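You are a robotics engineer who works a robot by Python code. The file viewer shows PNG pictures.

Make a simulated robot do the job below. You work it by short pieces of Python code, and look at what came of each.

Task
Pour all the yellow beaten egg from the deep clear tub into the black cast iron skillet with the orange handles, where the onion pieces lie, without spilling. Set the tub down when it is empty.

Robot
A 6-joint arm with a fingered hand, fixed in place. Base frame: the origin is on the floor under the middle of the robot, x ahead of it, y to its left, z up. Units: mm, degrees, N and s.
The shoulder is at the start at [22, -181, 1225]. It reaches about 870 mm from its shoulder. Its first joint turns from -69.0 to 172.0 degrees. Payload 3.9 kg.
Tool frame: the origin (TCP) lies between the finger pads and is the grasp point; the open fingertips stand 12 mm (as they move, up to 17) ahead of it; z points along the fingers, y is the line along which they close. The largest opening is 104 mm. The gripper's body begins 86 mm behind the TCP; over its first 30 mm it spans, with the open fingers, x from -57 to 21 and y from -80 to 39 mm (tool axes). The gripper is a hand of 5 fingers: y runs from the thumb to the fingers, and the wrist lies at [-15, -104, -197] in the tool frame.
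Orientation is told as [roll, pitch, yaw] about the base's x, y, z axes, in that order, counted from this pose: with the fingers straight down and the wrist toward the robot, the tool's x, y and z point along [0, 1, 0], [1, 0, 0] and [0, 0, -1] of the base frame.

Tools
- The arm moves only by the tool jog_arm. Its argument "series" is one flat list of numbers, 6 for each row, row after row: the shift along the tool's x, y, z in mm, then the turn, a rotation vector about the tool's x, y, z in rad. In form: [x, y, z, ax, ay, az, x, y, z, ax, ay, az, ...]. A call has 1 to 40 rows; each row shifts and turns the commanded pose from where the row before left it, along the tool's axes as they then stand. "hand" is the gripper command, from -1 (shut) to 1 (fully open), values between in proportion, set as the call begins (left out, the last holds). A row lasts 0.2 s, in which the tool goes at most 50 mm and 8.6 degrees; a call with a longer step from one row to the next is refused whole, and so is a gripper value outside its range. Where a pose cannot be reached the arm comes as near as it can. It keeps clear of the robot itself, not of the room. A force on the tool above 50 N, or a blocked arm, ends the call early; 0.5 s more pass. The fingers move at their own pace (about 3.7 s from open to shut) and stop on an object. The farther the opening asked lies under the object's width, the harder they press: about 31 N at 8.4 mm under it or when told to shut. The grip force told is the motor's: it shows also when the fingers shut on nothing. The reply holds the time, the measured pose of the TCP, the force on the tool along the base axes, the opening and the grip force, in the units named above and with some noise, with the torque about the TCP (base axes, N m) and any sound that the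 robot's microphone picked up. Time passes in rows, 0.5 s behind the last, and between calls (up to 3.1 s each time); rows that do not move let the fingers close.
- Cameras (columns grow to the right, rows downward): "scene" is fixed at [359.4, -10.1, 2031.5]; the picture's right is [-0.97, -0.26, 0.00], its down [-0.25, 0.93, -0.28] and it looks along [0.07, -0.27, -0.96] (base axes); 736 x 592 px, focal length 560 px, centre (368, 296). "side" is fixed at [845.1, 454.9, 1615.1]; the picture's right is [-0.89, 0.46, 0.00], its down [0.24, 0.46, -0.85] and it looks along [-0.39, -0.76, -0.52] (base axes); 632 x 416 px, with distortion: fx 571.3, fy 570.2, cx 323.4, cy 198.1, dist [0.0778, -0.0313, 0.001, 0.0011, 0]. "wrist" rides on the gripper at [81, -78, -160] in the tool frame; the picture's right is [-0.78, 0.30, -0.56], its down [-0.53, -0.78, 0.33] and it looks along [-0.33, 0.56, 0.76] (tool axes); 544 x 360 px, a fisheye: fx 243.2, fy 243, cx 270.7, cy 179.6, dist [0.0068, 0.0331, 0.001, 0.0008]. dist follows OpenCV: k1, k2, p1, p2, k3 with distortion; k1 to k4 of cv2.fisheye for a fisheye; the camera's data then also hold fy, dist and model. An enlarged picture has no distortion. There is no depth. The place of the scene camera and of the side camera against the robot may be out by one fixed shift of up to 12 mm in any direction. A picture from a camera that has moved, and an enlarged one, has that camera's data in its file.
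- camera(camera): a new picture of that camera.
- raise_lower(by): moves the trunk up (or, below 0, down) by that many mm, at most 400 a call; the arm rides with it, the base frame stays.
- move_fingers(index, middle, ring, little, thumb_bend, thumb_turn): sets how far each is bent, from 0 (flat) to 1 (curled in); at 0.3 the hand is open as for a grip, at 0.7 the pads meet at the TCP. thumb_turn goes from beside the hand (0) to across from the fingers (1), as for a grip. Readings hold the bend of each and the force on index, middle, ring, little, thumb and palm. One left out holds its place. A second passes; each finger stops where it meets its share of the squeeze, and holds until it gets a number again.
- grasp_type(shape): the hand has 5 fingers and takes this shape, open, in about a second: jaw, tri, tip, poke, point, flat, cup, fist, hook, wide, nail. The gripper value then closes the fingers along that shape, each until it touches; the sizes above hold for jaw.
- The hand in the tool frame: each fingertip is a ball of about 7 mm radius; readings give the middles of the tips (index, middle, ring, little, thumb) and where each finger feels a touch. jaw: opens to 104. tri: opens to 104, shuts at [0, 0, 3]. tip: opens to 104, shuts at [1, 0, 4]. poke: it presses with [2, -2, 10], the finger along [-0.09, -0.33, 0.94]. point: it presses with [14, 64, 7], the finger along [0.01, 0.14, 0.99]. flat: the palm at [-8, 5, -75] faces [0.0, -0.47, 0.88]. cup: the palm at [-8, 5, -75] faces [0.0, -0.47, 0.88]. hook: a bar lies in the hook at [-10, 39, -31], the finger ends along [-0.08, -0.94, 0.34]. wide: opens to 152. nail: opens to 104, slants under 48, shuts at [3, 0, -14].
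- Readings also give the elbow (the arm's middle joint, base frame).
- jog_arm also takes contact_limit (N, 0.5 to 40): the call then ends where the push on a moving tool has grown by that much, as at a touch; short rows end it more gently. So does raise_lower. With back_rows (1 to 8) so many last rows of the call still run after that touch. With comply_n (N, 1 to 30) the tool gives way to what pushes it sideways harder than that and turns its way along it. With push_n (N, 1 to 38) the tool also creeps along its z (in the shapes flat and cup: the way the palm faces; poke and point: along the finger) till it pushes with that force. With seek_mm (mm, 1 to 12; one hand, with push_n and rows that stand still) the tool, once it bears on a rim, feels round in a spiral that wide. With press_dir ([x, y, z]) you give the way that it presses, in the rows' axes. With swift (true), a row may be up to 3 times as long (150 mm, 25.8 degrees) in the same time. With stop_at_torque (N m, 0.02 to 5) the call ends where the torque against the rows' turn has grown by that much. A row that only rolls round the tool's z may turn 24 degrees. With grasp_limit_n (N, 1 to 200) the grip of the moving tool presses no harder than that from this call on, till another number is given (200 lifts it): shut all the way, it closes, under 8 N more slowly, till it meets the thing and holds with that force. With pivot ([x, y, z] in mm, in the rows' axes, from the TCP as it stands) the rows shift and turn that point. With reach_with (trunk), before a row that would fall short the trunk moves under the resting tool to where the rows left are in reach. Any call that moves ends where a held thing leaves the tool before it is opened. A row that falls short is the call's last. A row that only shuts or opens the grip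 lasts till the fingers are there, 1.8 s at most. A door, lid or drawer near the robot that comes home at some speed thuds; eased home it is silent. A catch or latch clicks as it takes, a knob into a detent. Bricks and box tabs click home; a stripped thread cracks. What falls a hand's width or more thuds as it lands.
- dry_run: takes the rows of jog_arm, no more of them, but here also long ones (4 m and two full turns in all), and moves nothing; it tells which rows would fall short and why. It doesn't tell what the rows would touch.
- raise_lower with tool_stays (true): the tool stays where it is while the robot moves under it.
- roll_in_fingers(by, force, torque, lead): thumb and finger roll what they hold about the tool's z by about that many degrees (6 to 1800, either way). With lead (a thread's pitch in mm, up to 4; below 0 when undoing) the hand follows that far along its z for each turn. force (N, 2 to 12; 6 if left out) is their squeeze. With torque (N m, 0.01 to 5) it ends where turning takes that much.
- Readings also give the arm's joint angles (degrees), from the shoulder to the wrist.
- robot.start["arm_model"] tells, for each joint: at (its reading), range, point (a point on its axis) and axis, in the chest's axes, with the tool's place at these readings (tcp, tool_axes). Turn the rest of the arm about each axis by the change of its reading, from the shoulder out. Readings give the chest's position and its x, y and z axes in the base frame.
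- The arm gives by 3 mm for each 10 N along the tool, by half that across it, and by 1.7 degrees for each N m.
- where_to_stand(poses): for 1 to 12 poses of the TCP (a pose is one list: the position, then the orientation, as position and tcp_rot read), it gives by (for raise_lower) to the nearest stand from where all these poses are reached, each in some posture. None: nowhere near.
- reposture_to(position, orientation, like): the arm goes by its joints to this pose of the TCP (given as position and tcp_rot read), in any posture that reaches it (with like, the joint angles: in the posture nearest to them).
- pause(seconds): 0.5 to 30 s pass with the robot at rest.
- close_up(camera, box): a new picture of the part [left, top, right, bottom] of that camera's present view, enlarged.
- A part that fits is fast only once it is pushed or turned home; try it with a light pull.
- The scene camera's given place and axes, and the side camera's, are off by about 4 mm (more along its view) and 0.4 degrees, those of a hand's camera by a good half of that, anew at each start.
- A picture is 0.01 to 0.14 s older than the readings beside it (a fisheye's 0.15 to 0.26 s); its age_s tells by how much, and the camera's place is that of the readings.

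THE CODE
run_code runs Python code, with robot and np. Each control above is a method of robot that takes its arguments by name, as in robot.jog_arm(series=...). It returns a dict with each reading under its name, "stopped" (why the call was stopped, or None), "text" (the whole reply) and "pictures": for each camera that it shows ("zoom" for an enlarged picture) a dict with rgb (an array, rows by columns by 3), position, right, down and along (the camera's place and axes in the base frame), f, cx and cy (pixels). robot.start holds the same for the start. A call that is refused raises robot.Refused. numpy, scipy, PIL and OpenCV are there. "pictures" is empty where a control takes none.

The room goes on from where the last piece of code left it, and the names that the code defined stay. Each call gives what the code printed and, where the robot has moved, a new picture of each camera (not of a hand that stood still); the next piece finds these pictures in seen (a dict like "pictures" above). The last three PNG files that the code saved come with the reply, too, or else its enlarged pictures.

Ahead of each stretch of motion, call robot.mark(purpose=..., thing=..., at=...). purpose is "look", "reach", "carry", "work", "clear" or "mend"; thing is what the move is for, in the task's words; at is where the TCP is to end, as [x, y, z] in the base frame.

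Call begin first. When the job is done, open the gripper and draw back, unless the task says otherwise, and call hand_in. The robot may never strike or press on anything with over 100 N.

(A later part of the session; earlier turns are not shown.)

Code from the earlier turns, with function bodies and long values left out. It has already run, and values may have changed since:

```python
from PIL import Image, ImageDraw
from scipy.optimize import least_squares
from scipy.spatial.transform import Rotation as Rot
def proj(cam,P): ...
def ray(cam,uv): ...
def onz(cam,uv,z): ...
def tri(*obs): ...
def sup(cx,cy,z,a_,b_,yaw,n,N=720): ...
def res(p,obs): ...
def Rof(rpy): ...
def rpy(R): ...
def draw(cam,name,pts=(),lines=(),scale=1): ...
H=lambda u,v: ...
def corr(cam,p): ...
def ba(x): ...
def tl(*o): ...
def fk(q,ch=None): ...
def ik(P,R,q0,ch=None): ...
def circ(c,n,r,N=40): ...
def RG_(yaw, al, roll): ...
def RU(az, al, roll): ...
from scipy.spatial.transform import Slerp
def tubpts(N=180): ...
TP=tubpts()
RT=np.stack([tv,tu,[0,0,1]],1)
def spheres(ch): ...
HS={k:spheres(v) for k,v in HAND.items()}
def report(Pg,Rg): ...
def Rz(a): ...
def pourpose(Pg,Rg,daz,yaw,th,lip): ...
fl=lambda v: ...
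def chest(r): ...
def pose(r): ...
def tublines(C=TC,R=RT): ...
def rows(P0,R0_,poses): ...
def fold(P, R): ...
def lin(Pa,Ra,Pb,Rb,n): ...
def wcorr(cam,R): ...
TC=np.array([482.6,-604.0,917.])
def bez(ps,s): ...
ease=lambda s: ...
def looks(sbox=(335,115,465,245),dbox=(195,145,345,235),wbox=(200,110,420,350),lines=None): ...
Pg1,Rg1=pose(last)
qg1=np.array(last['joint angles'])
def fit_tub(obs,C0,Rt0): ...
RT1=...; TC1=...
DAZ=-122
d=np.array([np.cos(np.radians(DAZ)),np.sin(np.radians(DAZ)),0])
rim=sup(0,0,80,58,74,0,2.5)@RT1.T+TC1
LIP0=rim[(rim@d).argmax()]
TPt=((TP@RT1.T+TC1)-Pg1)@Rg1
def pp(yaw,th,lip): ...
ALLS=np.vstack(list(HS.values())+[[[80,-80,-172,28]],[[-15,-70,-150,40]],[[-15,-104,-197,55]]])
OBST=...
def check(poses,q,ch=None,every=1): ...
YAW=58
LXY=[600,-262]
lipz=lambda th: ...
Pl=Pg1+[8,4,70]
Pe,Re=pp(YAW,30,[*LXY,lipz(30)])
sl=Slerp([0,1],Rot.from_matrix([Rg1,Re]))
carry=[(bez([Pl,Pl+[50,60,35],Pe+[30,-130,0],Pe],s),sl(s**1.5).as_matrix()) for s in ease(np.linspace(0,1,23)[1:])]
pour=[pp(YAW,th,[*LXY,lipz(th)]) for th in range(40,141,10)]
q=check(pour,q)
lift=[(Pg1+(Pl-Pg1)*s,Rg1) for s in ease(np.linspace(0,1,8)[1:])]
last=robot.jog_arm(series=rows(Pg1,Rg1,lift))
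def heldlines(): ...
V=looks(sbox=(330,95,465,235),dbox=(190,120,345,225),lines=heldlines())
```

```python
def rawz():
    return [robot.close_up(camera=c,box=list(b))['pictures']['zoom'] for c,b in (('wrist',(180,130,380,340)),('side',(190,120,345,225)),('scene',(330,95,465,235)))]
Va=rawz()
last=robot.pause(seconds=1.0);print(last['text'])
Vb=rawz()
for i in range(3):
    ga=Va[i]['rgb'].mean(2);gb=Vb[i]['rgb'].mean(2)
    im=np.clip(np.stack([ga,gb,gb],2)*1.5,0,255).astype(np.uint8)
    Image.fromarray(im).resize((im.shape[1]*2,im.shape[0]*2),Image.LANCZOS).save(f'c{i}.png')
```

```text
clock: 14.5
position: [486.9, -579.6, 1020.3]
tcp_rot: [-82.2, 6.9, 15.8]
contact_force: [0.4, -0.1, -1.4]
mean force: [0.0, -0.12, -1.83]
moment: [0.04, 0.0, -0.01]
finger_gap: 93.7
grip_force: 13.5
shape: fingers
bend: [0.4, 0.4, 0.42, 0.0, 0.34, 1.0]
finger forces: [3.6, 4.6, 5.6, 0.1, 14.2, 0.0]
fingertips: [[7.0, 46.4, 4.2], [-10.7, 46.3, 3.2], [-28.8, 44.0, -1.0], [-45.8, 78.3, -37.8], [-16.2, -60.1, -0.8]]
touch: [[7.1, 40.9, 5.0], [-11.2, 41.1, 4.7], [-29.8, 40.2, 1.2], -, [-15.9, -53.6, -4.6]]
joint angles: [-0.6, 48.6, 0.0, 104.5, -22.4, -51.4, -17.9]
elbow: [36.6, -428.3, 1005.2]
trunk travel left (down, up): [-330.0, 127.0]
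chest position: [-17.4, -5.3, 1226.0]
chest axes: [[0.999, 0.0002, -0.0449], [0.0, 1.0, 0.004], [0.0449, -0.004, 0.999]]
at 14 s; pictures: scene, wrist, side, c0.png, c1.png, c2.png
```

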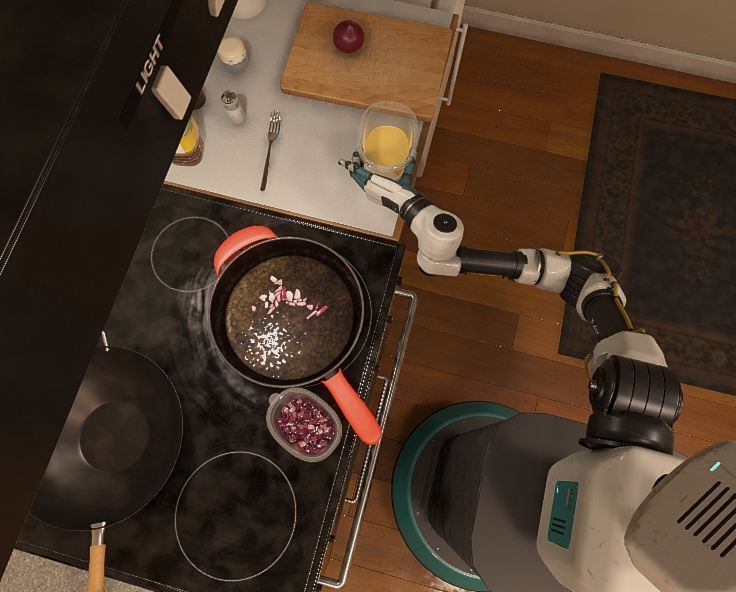

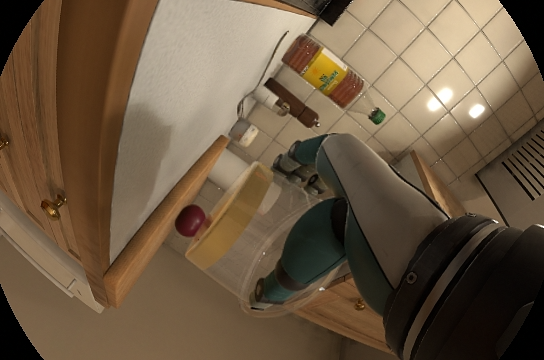

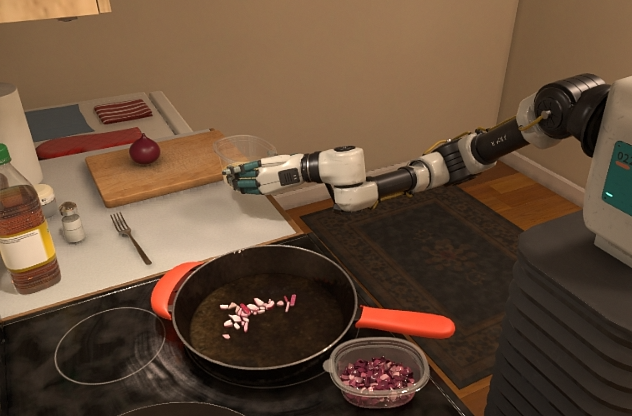

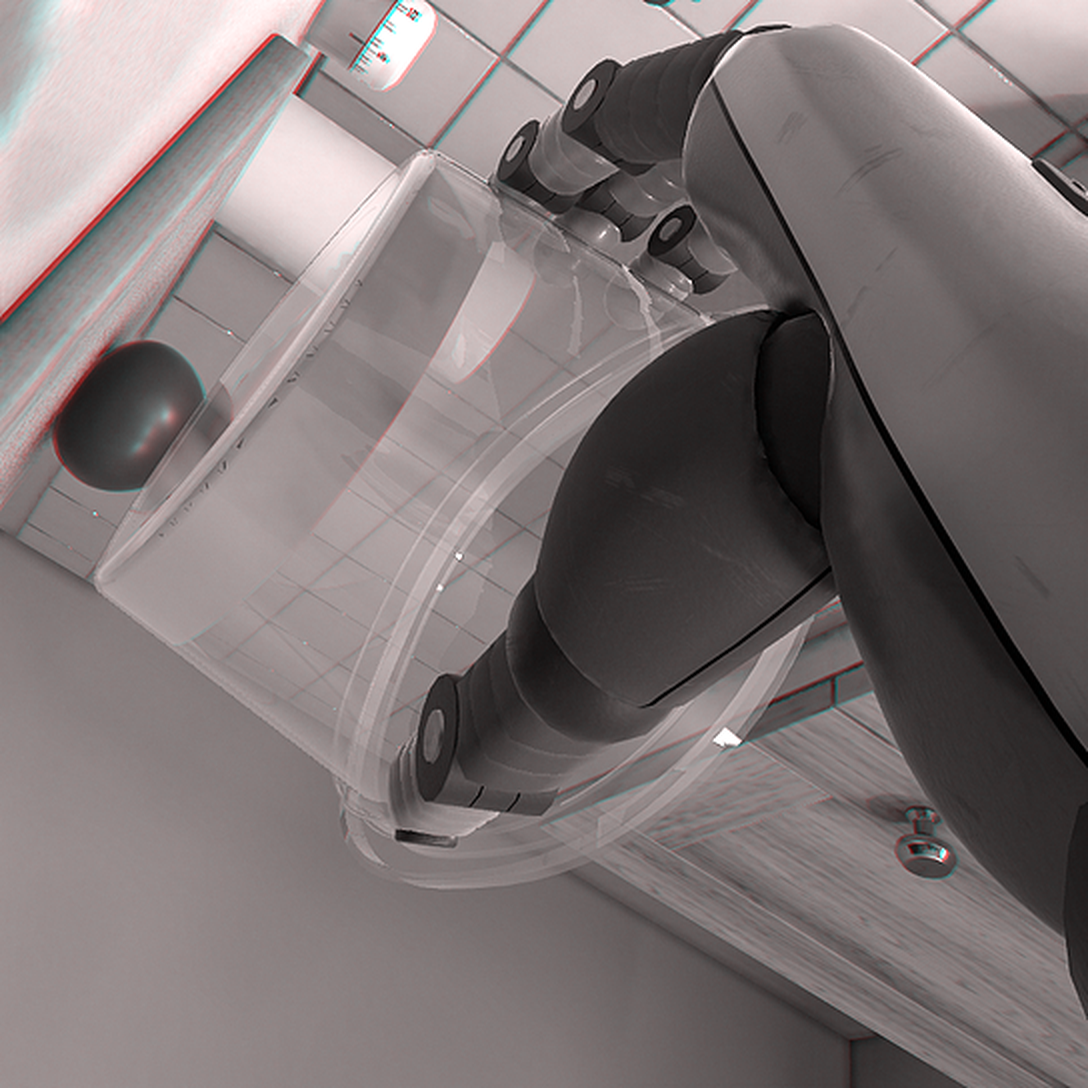

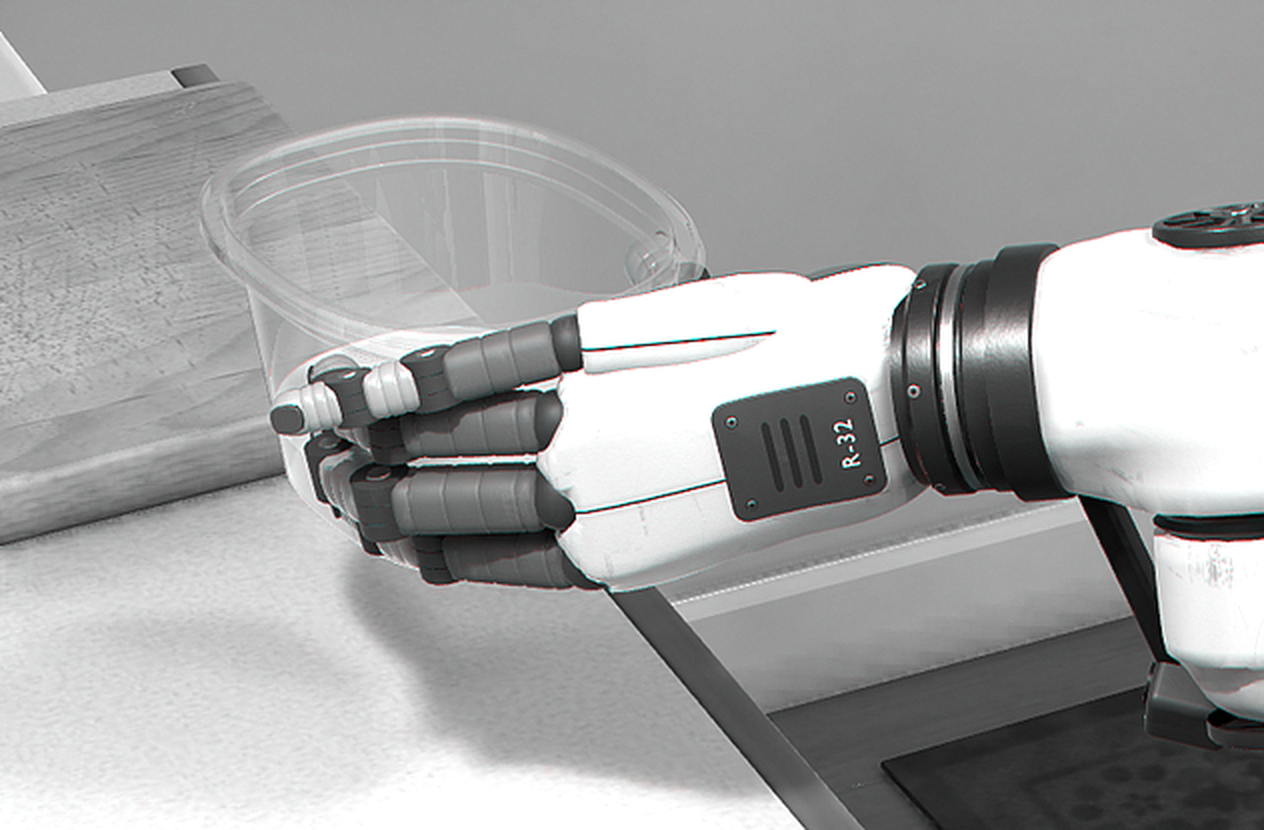

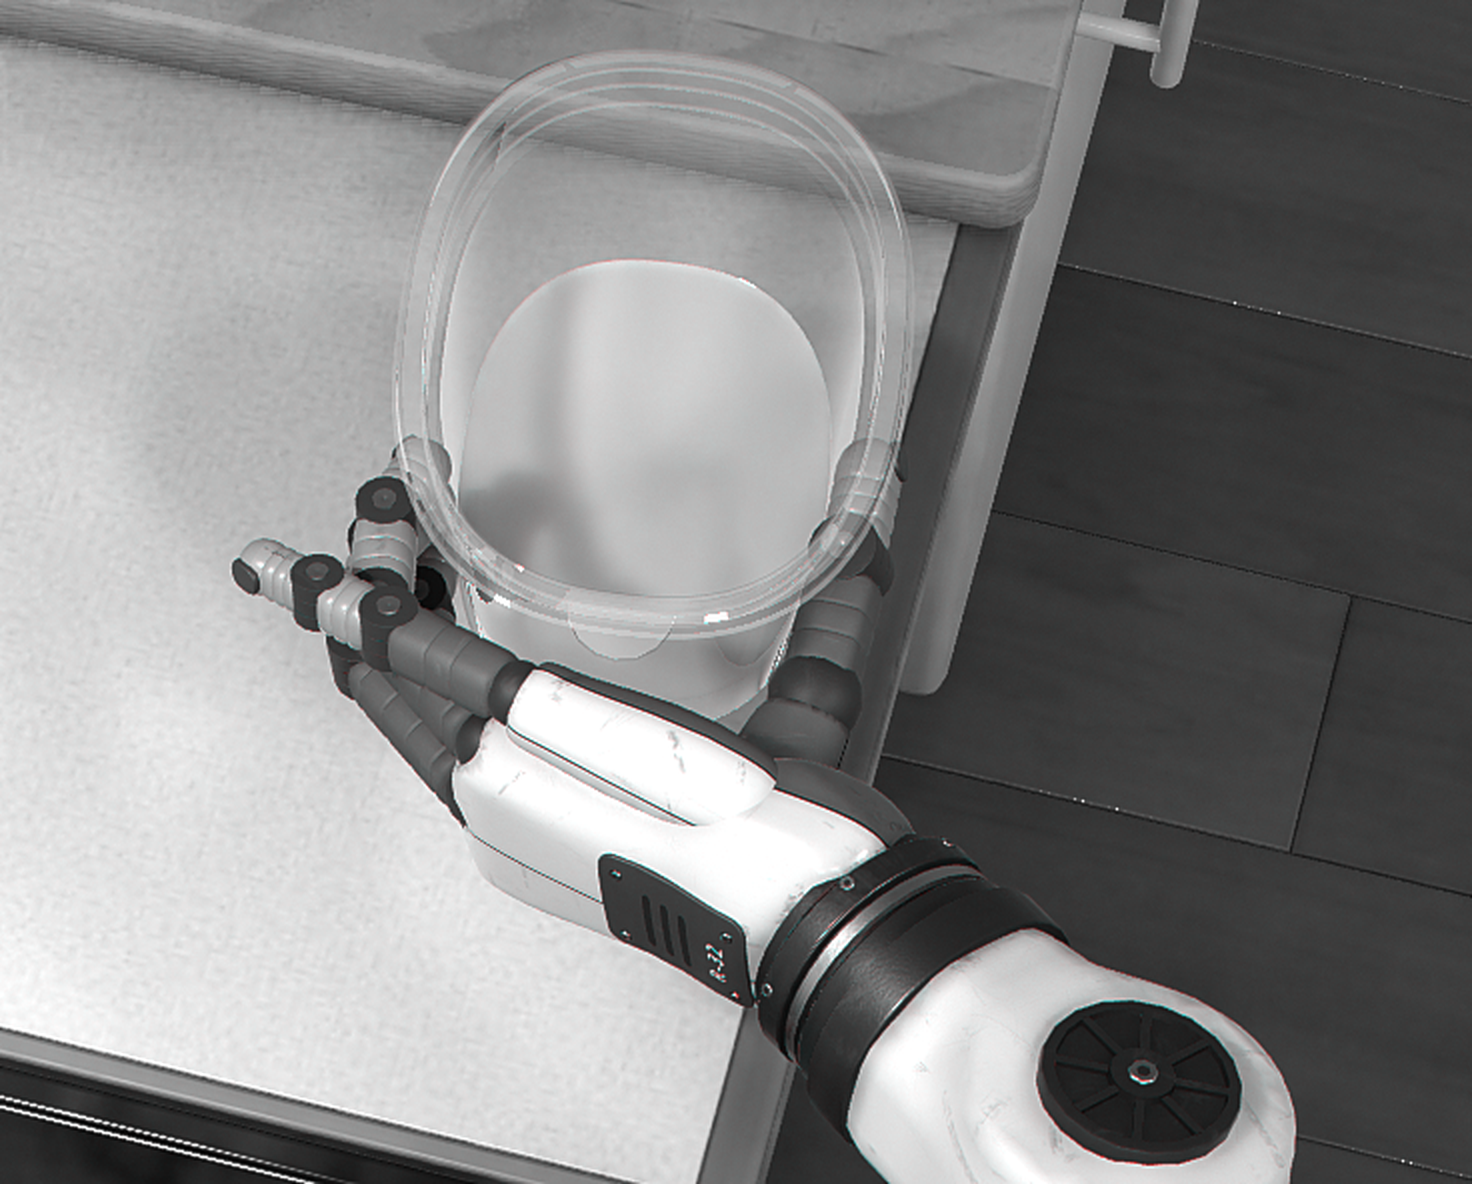

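```python
robot.mark(purpose='carry',thing='deep clear tub with the beaten egg',at=fl(Pe))
last=robot.jog_arm(series=rows(Pl,Rg1,carry));print(last['text']);print(Pe,rpy(Re))
V=looks(sbox=(190,210,430,420),dbox=(140,160,440,380),wbox=(120,100,380,350),lines=heldlines())
```

```text
clock: 19.1
position: [527.9, -180.5, 1059.3]
tcp_rot: [-61.5, -14.8, 72.4]
contact_force: [-1.0, -0.3, -2.1]
moment: [0.03, 0.07, -0.03]
finger_gap: 93.7
grip_force: 14.0
shape: fingers
bend: [0.4, 0.41, 0.42, 0.0, 0.34, 1.0]
finger forces: [3.3, 4.6, 5.4, 0.0, 14.4, 0.0]
fingertips: [[7.0, 46.4, 4.2], [-11.0, 45.2, 3.2], [-28.8, 44.0, -1.0], [-45.8, 78.3, -37.8], [-16.2, -60.1, -0.8]]
touch: [[6.5, 40.4, 4.4], [-11.3, 40.7, 4.6], [-29.0, 38.8, 1.3], -, [-16.3, -53.7, -4.3]]
joint angles: [14.7, 5.9, 0.0, 136.0, 29.9, -71.8, -70.8]
elbow: [120.1, -215.3, 910.1]
joints allow a turn about the tool's z of: [20.0, -50.0]
trunk travel left (down, up): [-330.0, 127.0]
chest position: [-18.1, -2.4, 1225.2]
chest axes: [[0.999, 0.0001, -0.0452], [0.0, 1.0, 0.0022], [0.0452, -0.0022, 0.999]]
[ 530.59 -180.39 1062.21] [-61.61 -15.07  72.24]
at 20 s; pictures: scene, wrist, side, w.png, s.png, d.png
```

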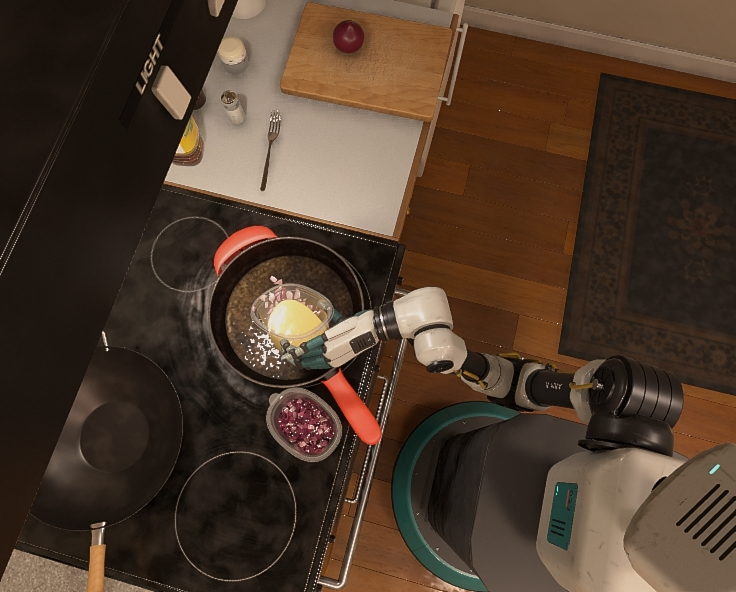

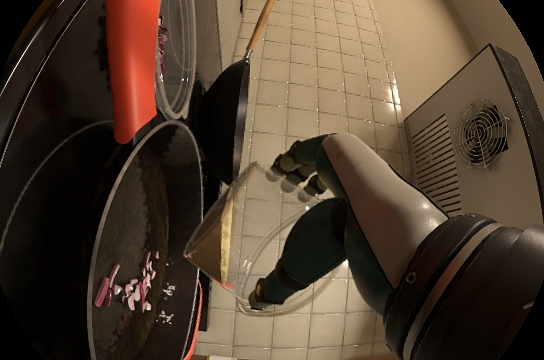

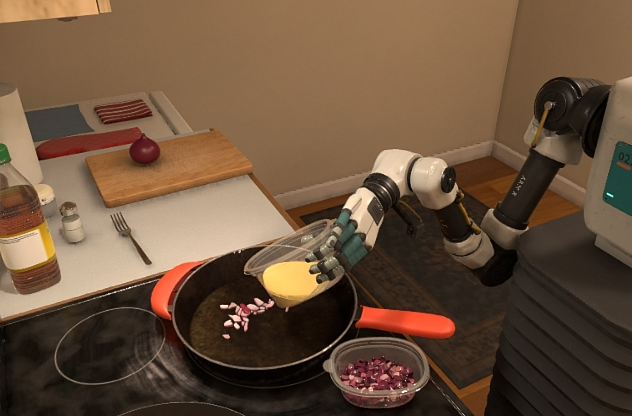

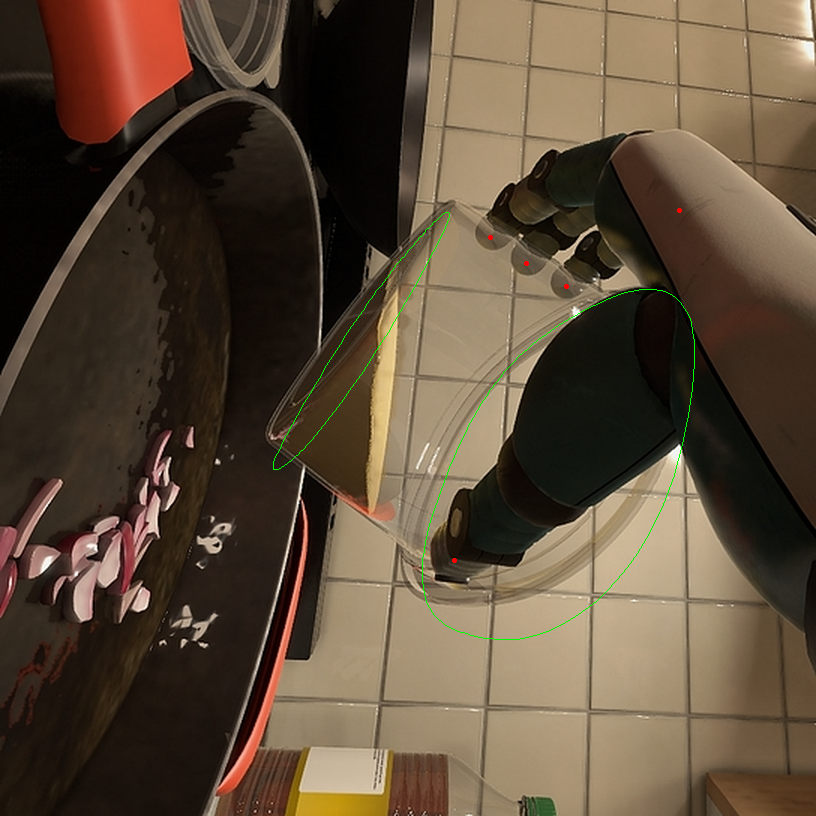

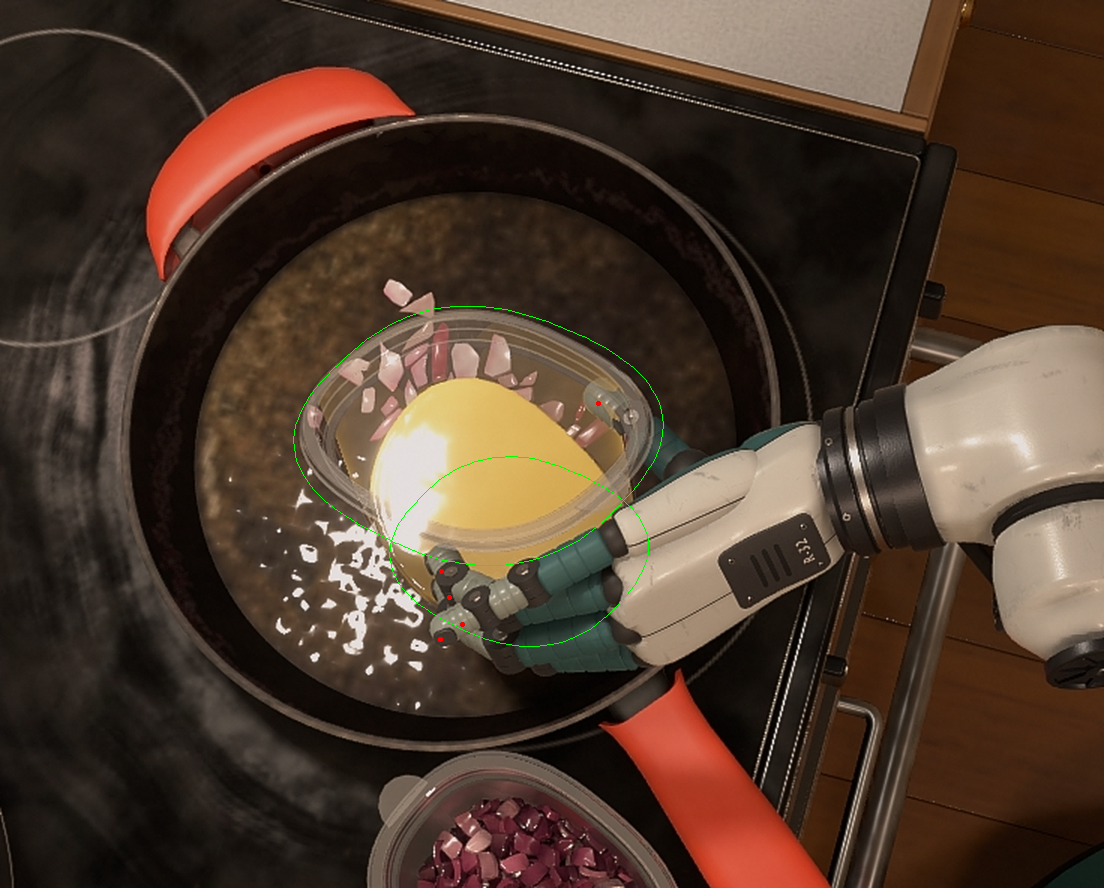

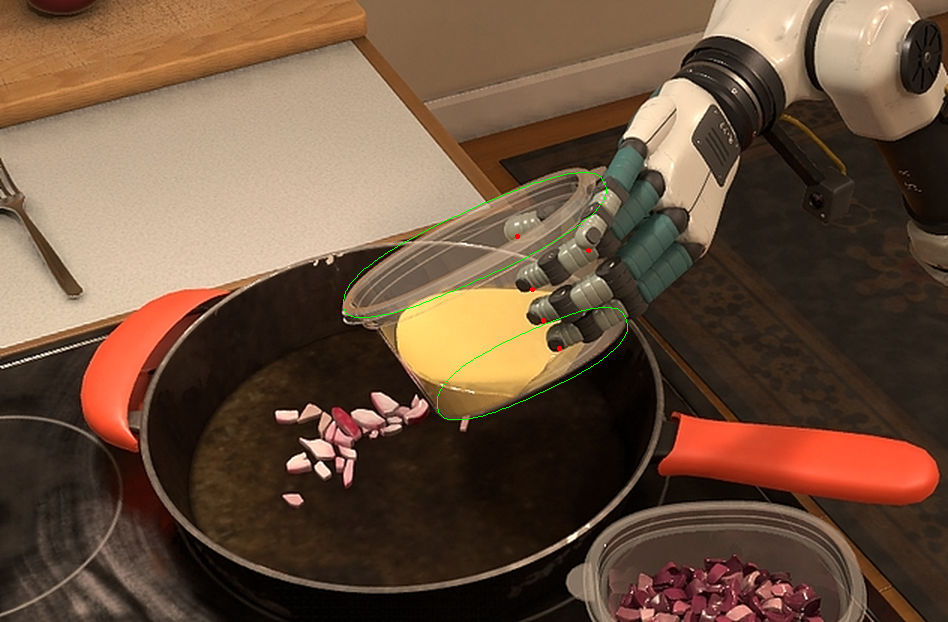

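```python
ths=np.r_[31.5,34,37.5,41,44,46.5,np.arange(48.2,92,1.55),94,96.5,99]
p1=[pp(YAW,th,[*LXY,lipz(th)]) for th in ths]
ths2=[101,104,107.5,111,114.5,118,121,123.5,125]
p2=[pp(YAW,th,[*LXY,lipz(th)]) for th in ths2]
print(len(p1))
robot.mark(purpose='work',thing='pour the beaten egg into the skillet',at=fl(p2[-1][0]))
last=robot.jog_arm(series=rows(Pe,Re,p1));print(last['text'])
if last['stopped'] is None and last['grip_force']>9:
    last=robot.jog_arm(series=rows(*p1[-1],p2+[p2[-1]]*12));print(last['text'])
V=looks(sbox=(190,190,430,400),dbox=(140,160,440,380),wbox=(120,120,380,360),lines=[])
```

```text
38
clock: 28.4
position: [561.1, -243.6, 1099.9]
tcp_rot: [13.4, -48.1, 27.1]
contact_force: [-0.2, -0.4, 0.0]
moment: [-0.04, 0.03, 0.0]
finger_gap: 90.3
grip_force: 12.1
shape: fingers
bend: [0.42, 0.42, 0.44, 0.0, 0.34, 1.0]
finger forces: [2.7, 4.0, 5.4, 0.0, 11.7, 0.0]
fingertips: [[7.0, 44.1, 4.1], [-11.3, 42.9, 2.5], [-29.9, 42.4, 0.4], [-45.8, 78.3, -37.8], [-16.5, -58.9, -0.6]]
touch: [[6.8, 39.4, 4.1], [-10.4, 38.8, 3.5], [-30.3, 38.2, 0.0], -, [-18.4, -53.9, 0.3]]
joint angles: [19.0, 47.2, 0.0, 117.0, 80.0, -39.8, -10.0]
elbow: [116.3, -421.9, 1014.6]
joints allow a turn about the tool's z of: [100.0, -100.0]
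trunk travel left (down, up): [-330.0, 127.0]
chest position: [-17.0, -5.2, 1225.2]
chest axes: [[0.999, 0.0001, -0.0452], [0.0, 1.0, 0.0034], [0.0452, -0.0034, 0.999]]
clock: 32.8
position: [580.7, -285.9, 1103.6]
tcp_rot: [49.9, -42.2, 0.9]
contact_force: [0.1, 1.2, 0.1]
mean force: [0.07, -0.06, -0.19]
moment: [-0.05, 0.02, -0.01]
finger_gap: 90.3
grip_force: 12.2
shape: fingers
bend: [0.42, 0.42, 0.44, 0.0, 0.34, 1.0]
finger forces: [2.6, 4.2, 5.5, 0.0, 11.7, 0.0]
fingertips: [[7.0, 44.1, 4.1], [-11.3, 42.9, 2.5], [-29.9, 42.4, 0.4], [-45.8, 78.3, -37.8], [-16.5, -58.9, -0.6]]
touch: [[7.1, 38.6, 3.5], [-10.5, 39.0, 3.8], [-29.5, 38.2, -0.2], -, [-18.4, -54.3, 0.9]]
joint angles: [22.6, 51.0, 0.0, 102.5, 105.2, -37.2, -8.3]
elbow: [124.8, -437.1, 1040.9]
joints allow a turn about the tool's z of: [110.0, -90.0]
trunk travel left (down, up): [-330.0, 127.0]
chest position: [-16.9, -5.5, 1225.2]
chest axes: [[0.999, 0.0002, -0.0453], [0.0, 1.0, 0.0037], [0.0453, -0.0037, 0.999]]
at 33 s; pictures: scene, wrist, side, w.png, s.png, d.png
```

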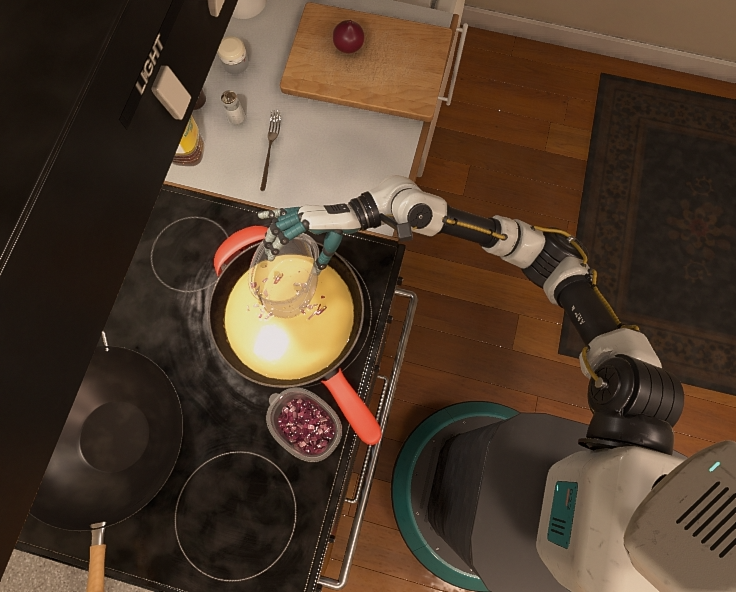

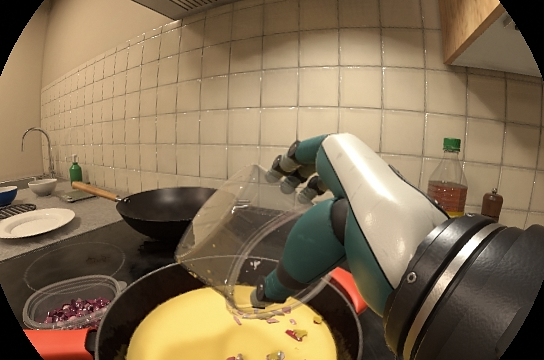

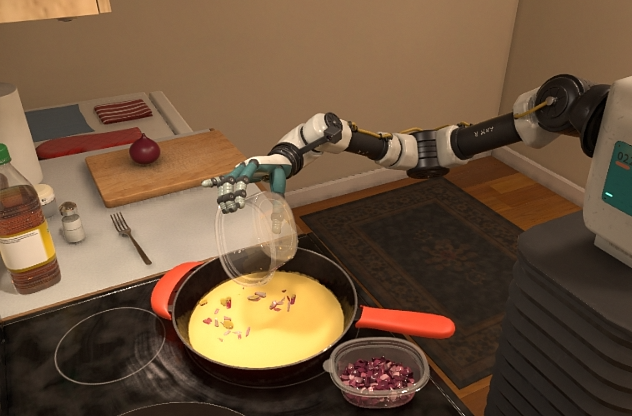

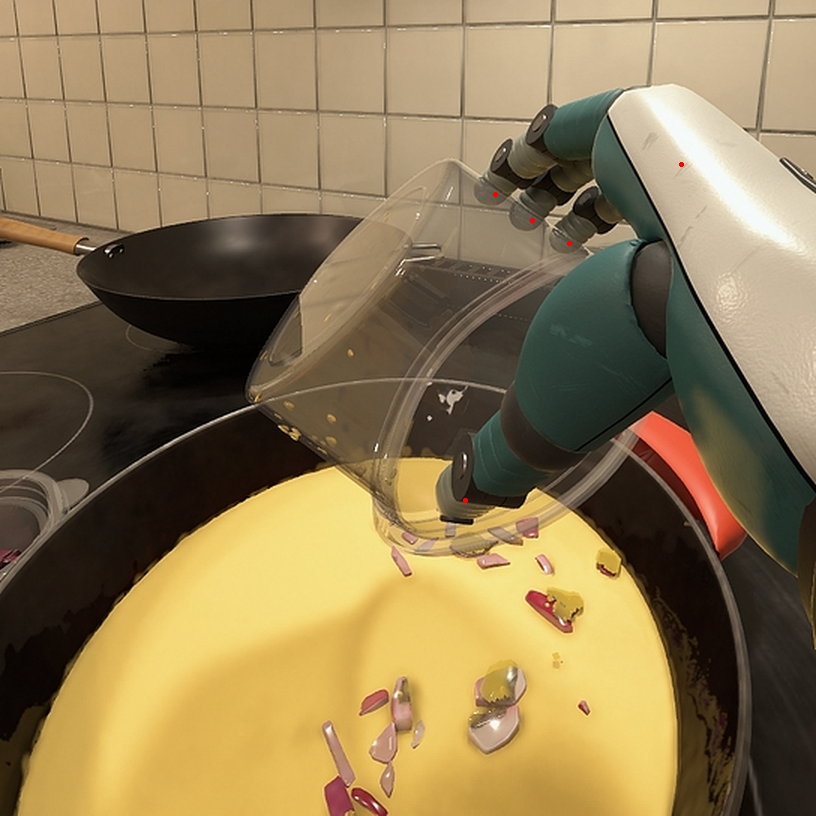

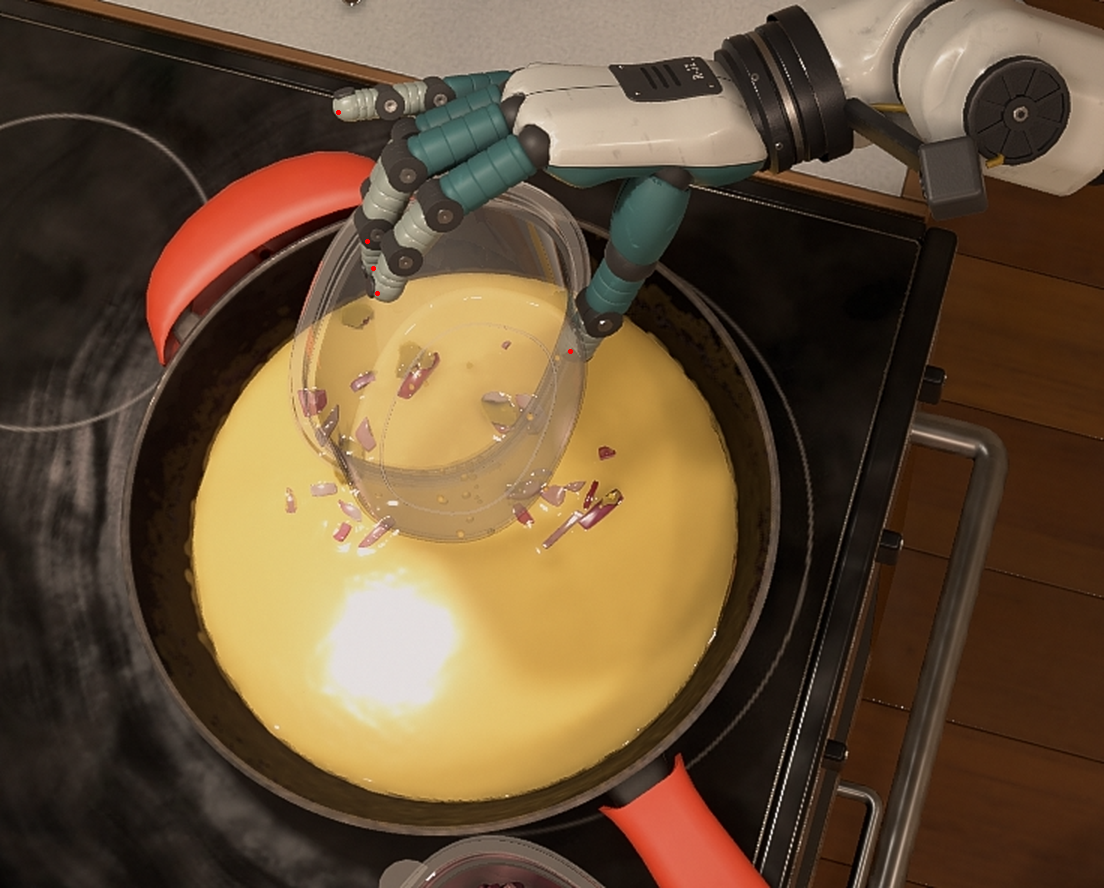

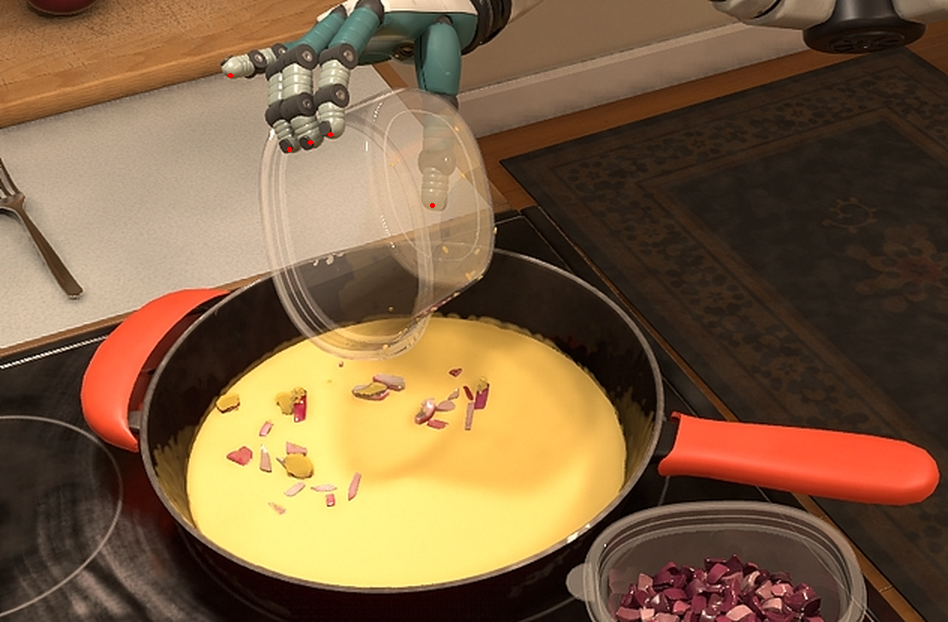

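```python
P2,R2=pose(last)
V=looks(sbox=(235,215,345,330),dbox=(200,175,320,295),wbox=(160,140,360,340),lines=heldlines())
```

```text
at 34 s; pictures: w.png, s.png, d.png
```

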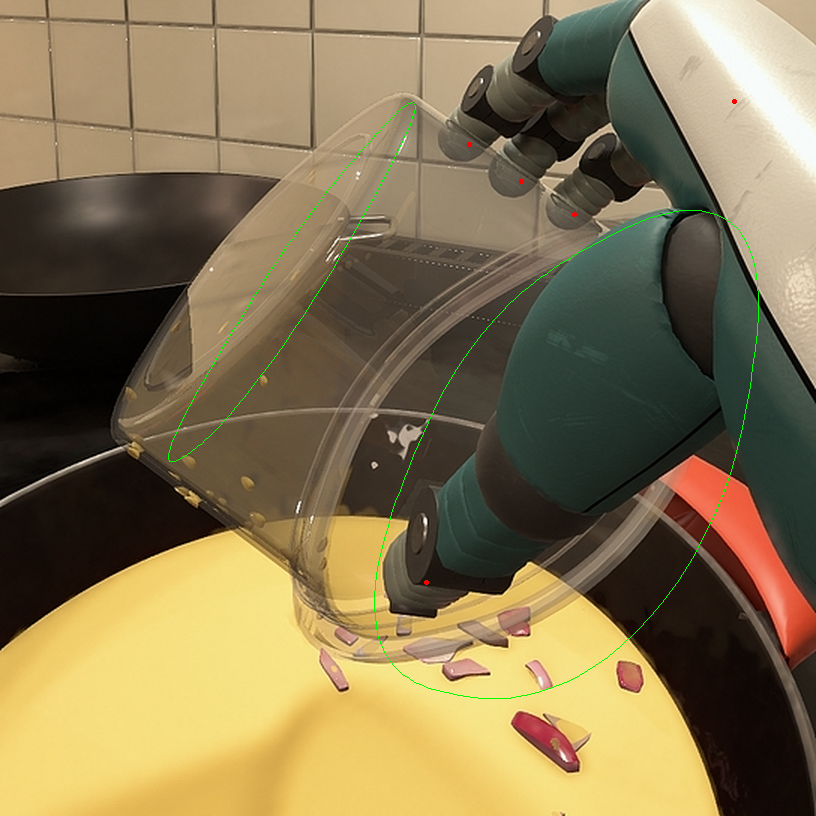

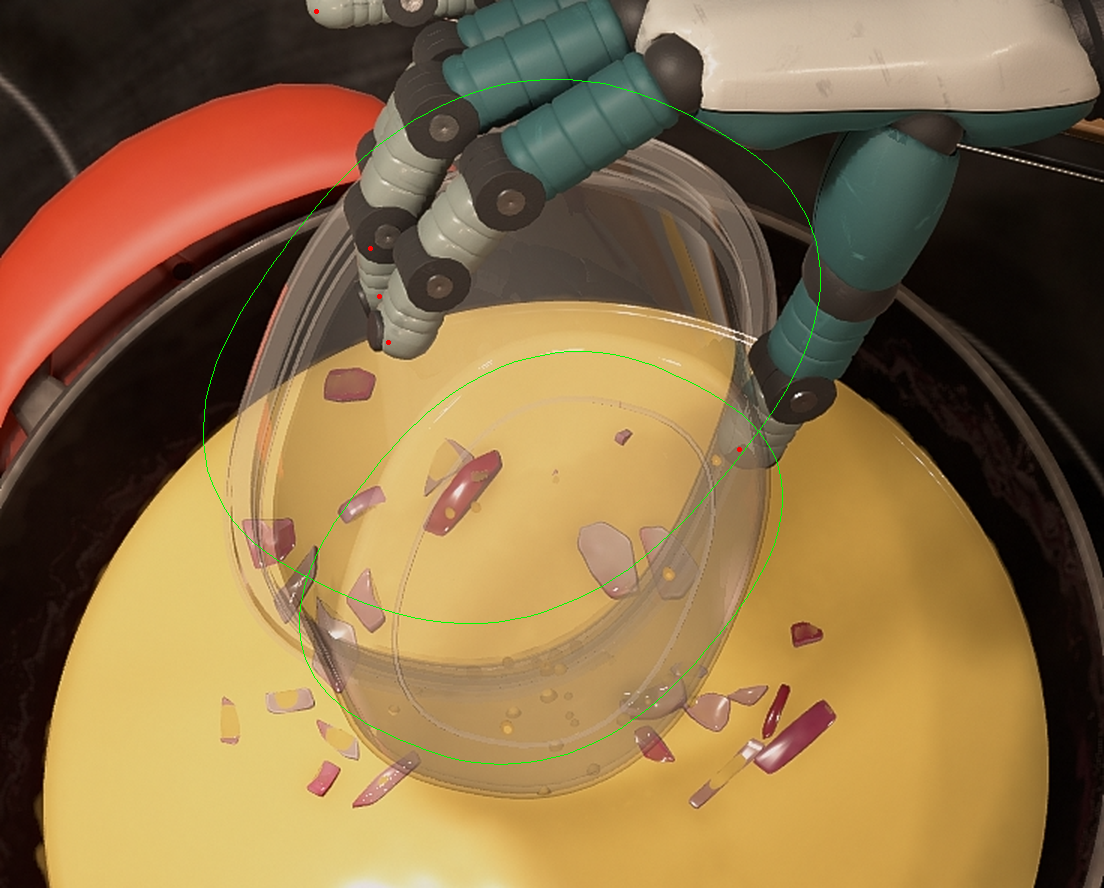

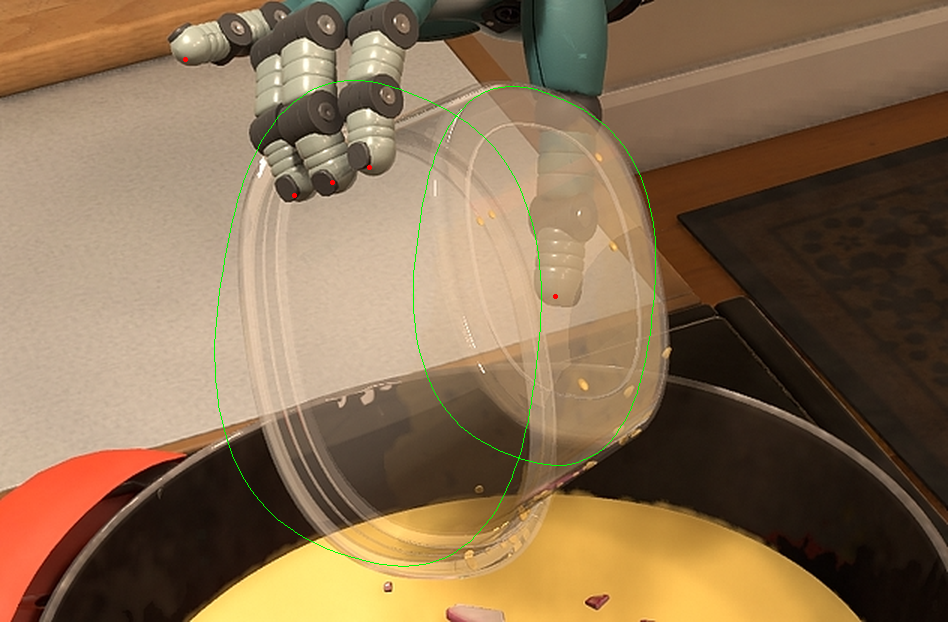

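```python
def fit2(obs,C0,Rt0):
    def r(x):
        Rt=Rot.from_rotvec(x[3:6]).as_matrix()@Rt0;out=[]
        M={'r':sup(0,0,77.5,x[6],78.5,0,2.5,2000),'b':sup(0,0,1.5,46,58.5,0,2.5,2000)}
        for cam,k,pts in obs:
            Pn=M[k]@Rt.T+C0+x[:3]
            q=proj(cam,Pn);sc=np.linalg.norm(Pn.mean(0)-cam['position'])/cam['f']
            for u in np.array(pts)/1.5:
                i=np.linalg.norm(q-u,axis=1).argmin();t=q[(i+1)%len(q)]-q[i-1];t/=np.linalg.norm(t);e=u-q[i]
                out.append((t[0]*e[1]-t[1]*e[0])*sc)
        return np.r_[out,x[3:6]*2]
    f=least_squares(r,[.1,.1,.1,.01,.01,.01,61.],diff_step=1e-3)
    print(f.x[:3],np.degrees(f.x[3:6]),f.x[6],np.std(f.fun))
    return C0+f.x[:3],Rot.from_rotvec(f.x[3:6]).as_matrix()@Rt0
W=R2@Rg1.T
obs=[(V[1],'r',[(226,500),(240,400),(275,305),(325,225),(235,575),(275,640),(670,148),(740,195),(772,270),(776,330),(450,695)]),
(V[1],'b',[(530,798),(450,790),(385,757),(620,775),(690,700),(740,605),(768,520)]),
(V[2],'r',[(238,240),(247,175),(245,340),(265,425),(300,505),(350,555),(430,579),(500,566),(540,520),(556,440)]),
(V[2],'b',[(510,84),(580,100),(630,165),(657,250),(668,340),(660,405)]),
(V[0],'r',[(293,590),(310,640),(370,663),(450,650),(540,612),(620,555),(675,495),(305,490),(345,400),(420,315),(500,258)]),
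(V[0],'b',[(112,430),(135,365),(190,282),(260,200),(330,135),(400,95)])]
C2,Rt2=fit2(obs,P2+W@(TC1-Pg1),W@RT1)
Ct=R2.T@(C2-P2);Rtt=R2.T@Rt2
print('tilt',np.degrees(np.arccos(Rt2[2,2])),'in tool',Ct,Rtt)
print('at old hand pose',Pg1+Rg1@Ct,np.degrees(Rot.from_matrix(Rg1@Rtt@RT.T).as_rotvec()))
for c,n in zip(V,('w.png','s.png','d.png')):draw(c,n,lines=tublines(C2,Rt2)[::2],scale=1.5)
```

```text
[-3.99  4.41  9.99] [ 3.2   9.85 12.75] 59.583985665340045 1.500778139468646
tilt 131.57439719081643 in tool [41.17 -2.79 23.77] [[-0.11 -0.07 -0.99]
 [ 0.96  0.25 -0.12]
 [ 0.26 -0.97  0.04]]
at old hand pose [ 475.51 -601.27  908.2 ] [  9.52   3.92 -13.86]
at 34 s; pictures: w.png, s.png, d.png
```

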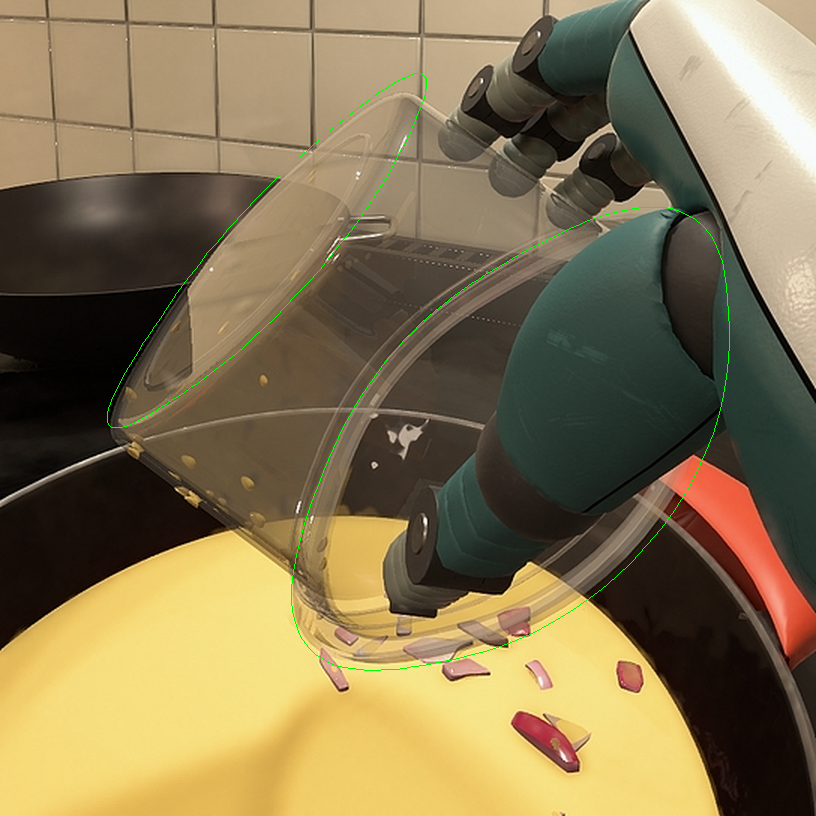

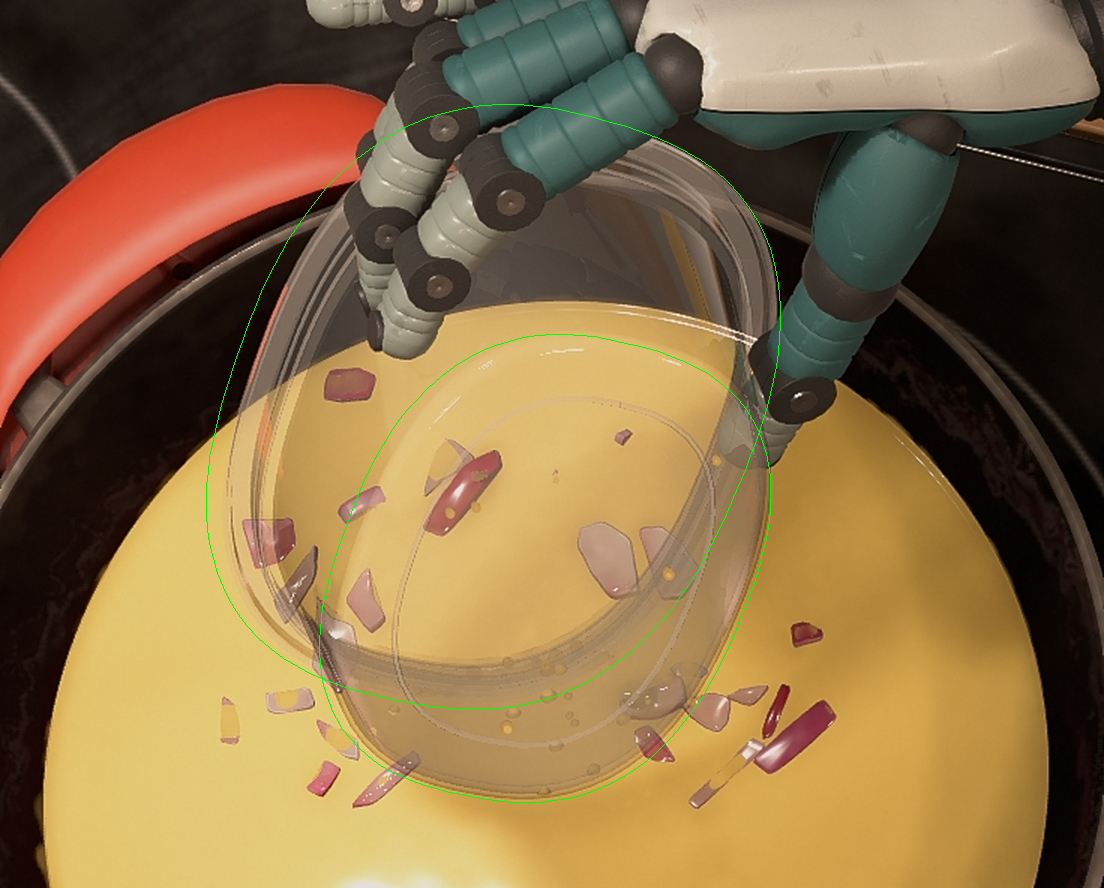

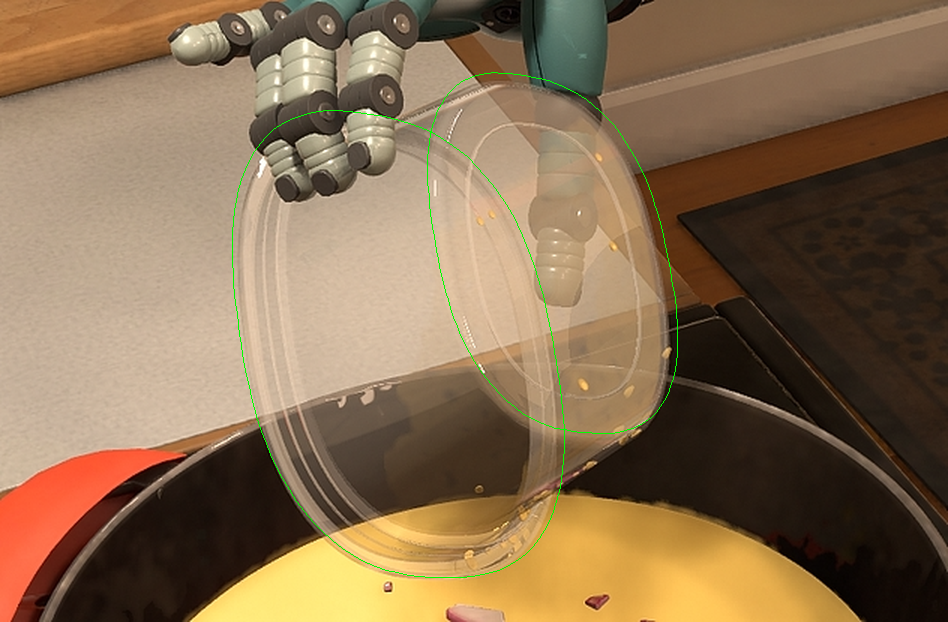

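```python
def fit3(obs,C0,Rt0):
    x0=np.array([0,0,0,0,0,0,60,76.5,45,57,76.5])
    def mk(x):
        Rt=Rot.from_rotvec(np.radians(x[3:6])).as_matrix()@Rt0
        return Rt,{'r':sup(0,0,x[10],x[6],x[7],0,2.5,1500)@Rt.T+C0+x[:3],'b':sup(0,0,1.5,x[8],x[9],0,2.5,1500)@Rt.T+C0+x[:3]}
    def r(x):
        Rt,M=mk(x);out=[]
        for cam,k,pts in obs:
            q=proj(cam,M[k]);sc=np.linalg.norm(M[k].mean(0)-cam['position'])/cam['f']
            for u in np.array(pts)/1.5:
                i=np.linalg.norm(q-u,axis=1).argmin();t=q[(i+1)%len(q)]-q[i-1];t/=np.linalg.norm(t);e=u-q[i]
                out.append((t[0]*e[1]-t[1]*e[0])*sc)
        return np.r_[out,x[3:6]*.03,(x[6:]-x0[6:])/2]
    J=lambda x:np.stack([(r(x+.15*e)-r(x-.15*e))/.3 for e in np.eye(11)],1)
    f=least_squares(r,x0,jac=J);print(f.x,np.sqrt(np.mean(f.fun**2)))
    Rt,M=mk(f.x);return C0+f.x[:3],Rt,list(M.values())
C2,Rt2,L=fit3(obs,C2,Rt2)
Ct=R2.T@(C2-P2);Rtt=R2.T@Rt2
print('tilt',np.degrees(np.arccos(Rt2[2,2])),'in tool',Ct,Rtt)
print('at old hand pose',Pg1+Rg1@Ct,np.degrees(Rot.from_matrix(Rg1@Rtt@RT.T).as_rotvec()))
for c,n in zip(V,('w.png','s.png','d.png')):draw(c,n,lines=L,scale=1.5)
```

```text
[-1.18  0.53 -1.16 -0.78 -0.84  0.38 60.14 78.1  43.92 57.09 76.49] 1.2657511852736
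tilt 130.44551254927848 in tool [41.47 -4.43 24.24] [[-0.09 -0.06 -0.99]
 [ 0.96  0.25 -0.1 ]
 [ 0.26 -0.97  0.03]]
at old hand pose [ 474.01 -602.13  908.05] [  8.77   4.87 -13.86]
at 34 s; pictures: w.png, s.png, d.png
```

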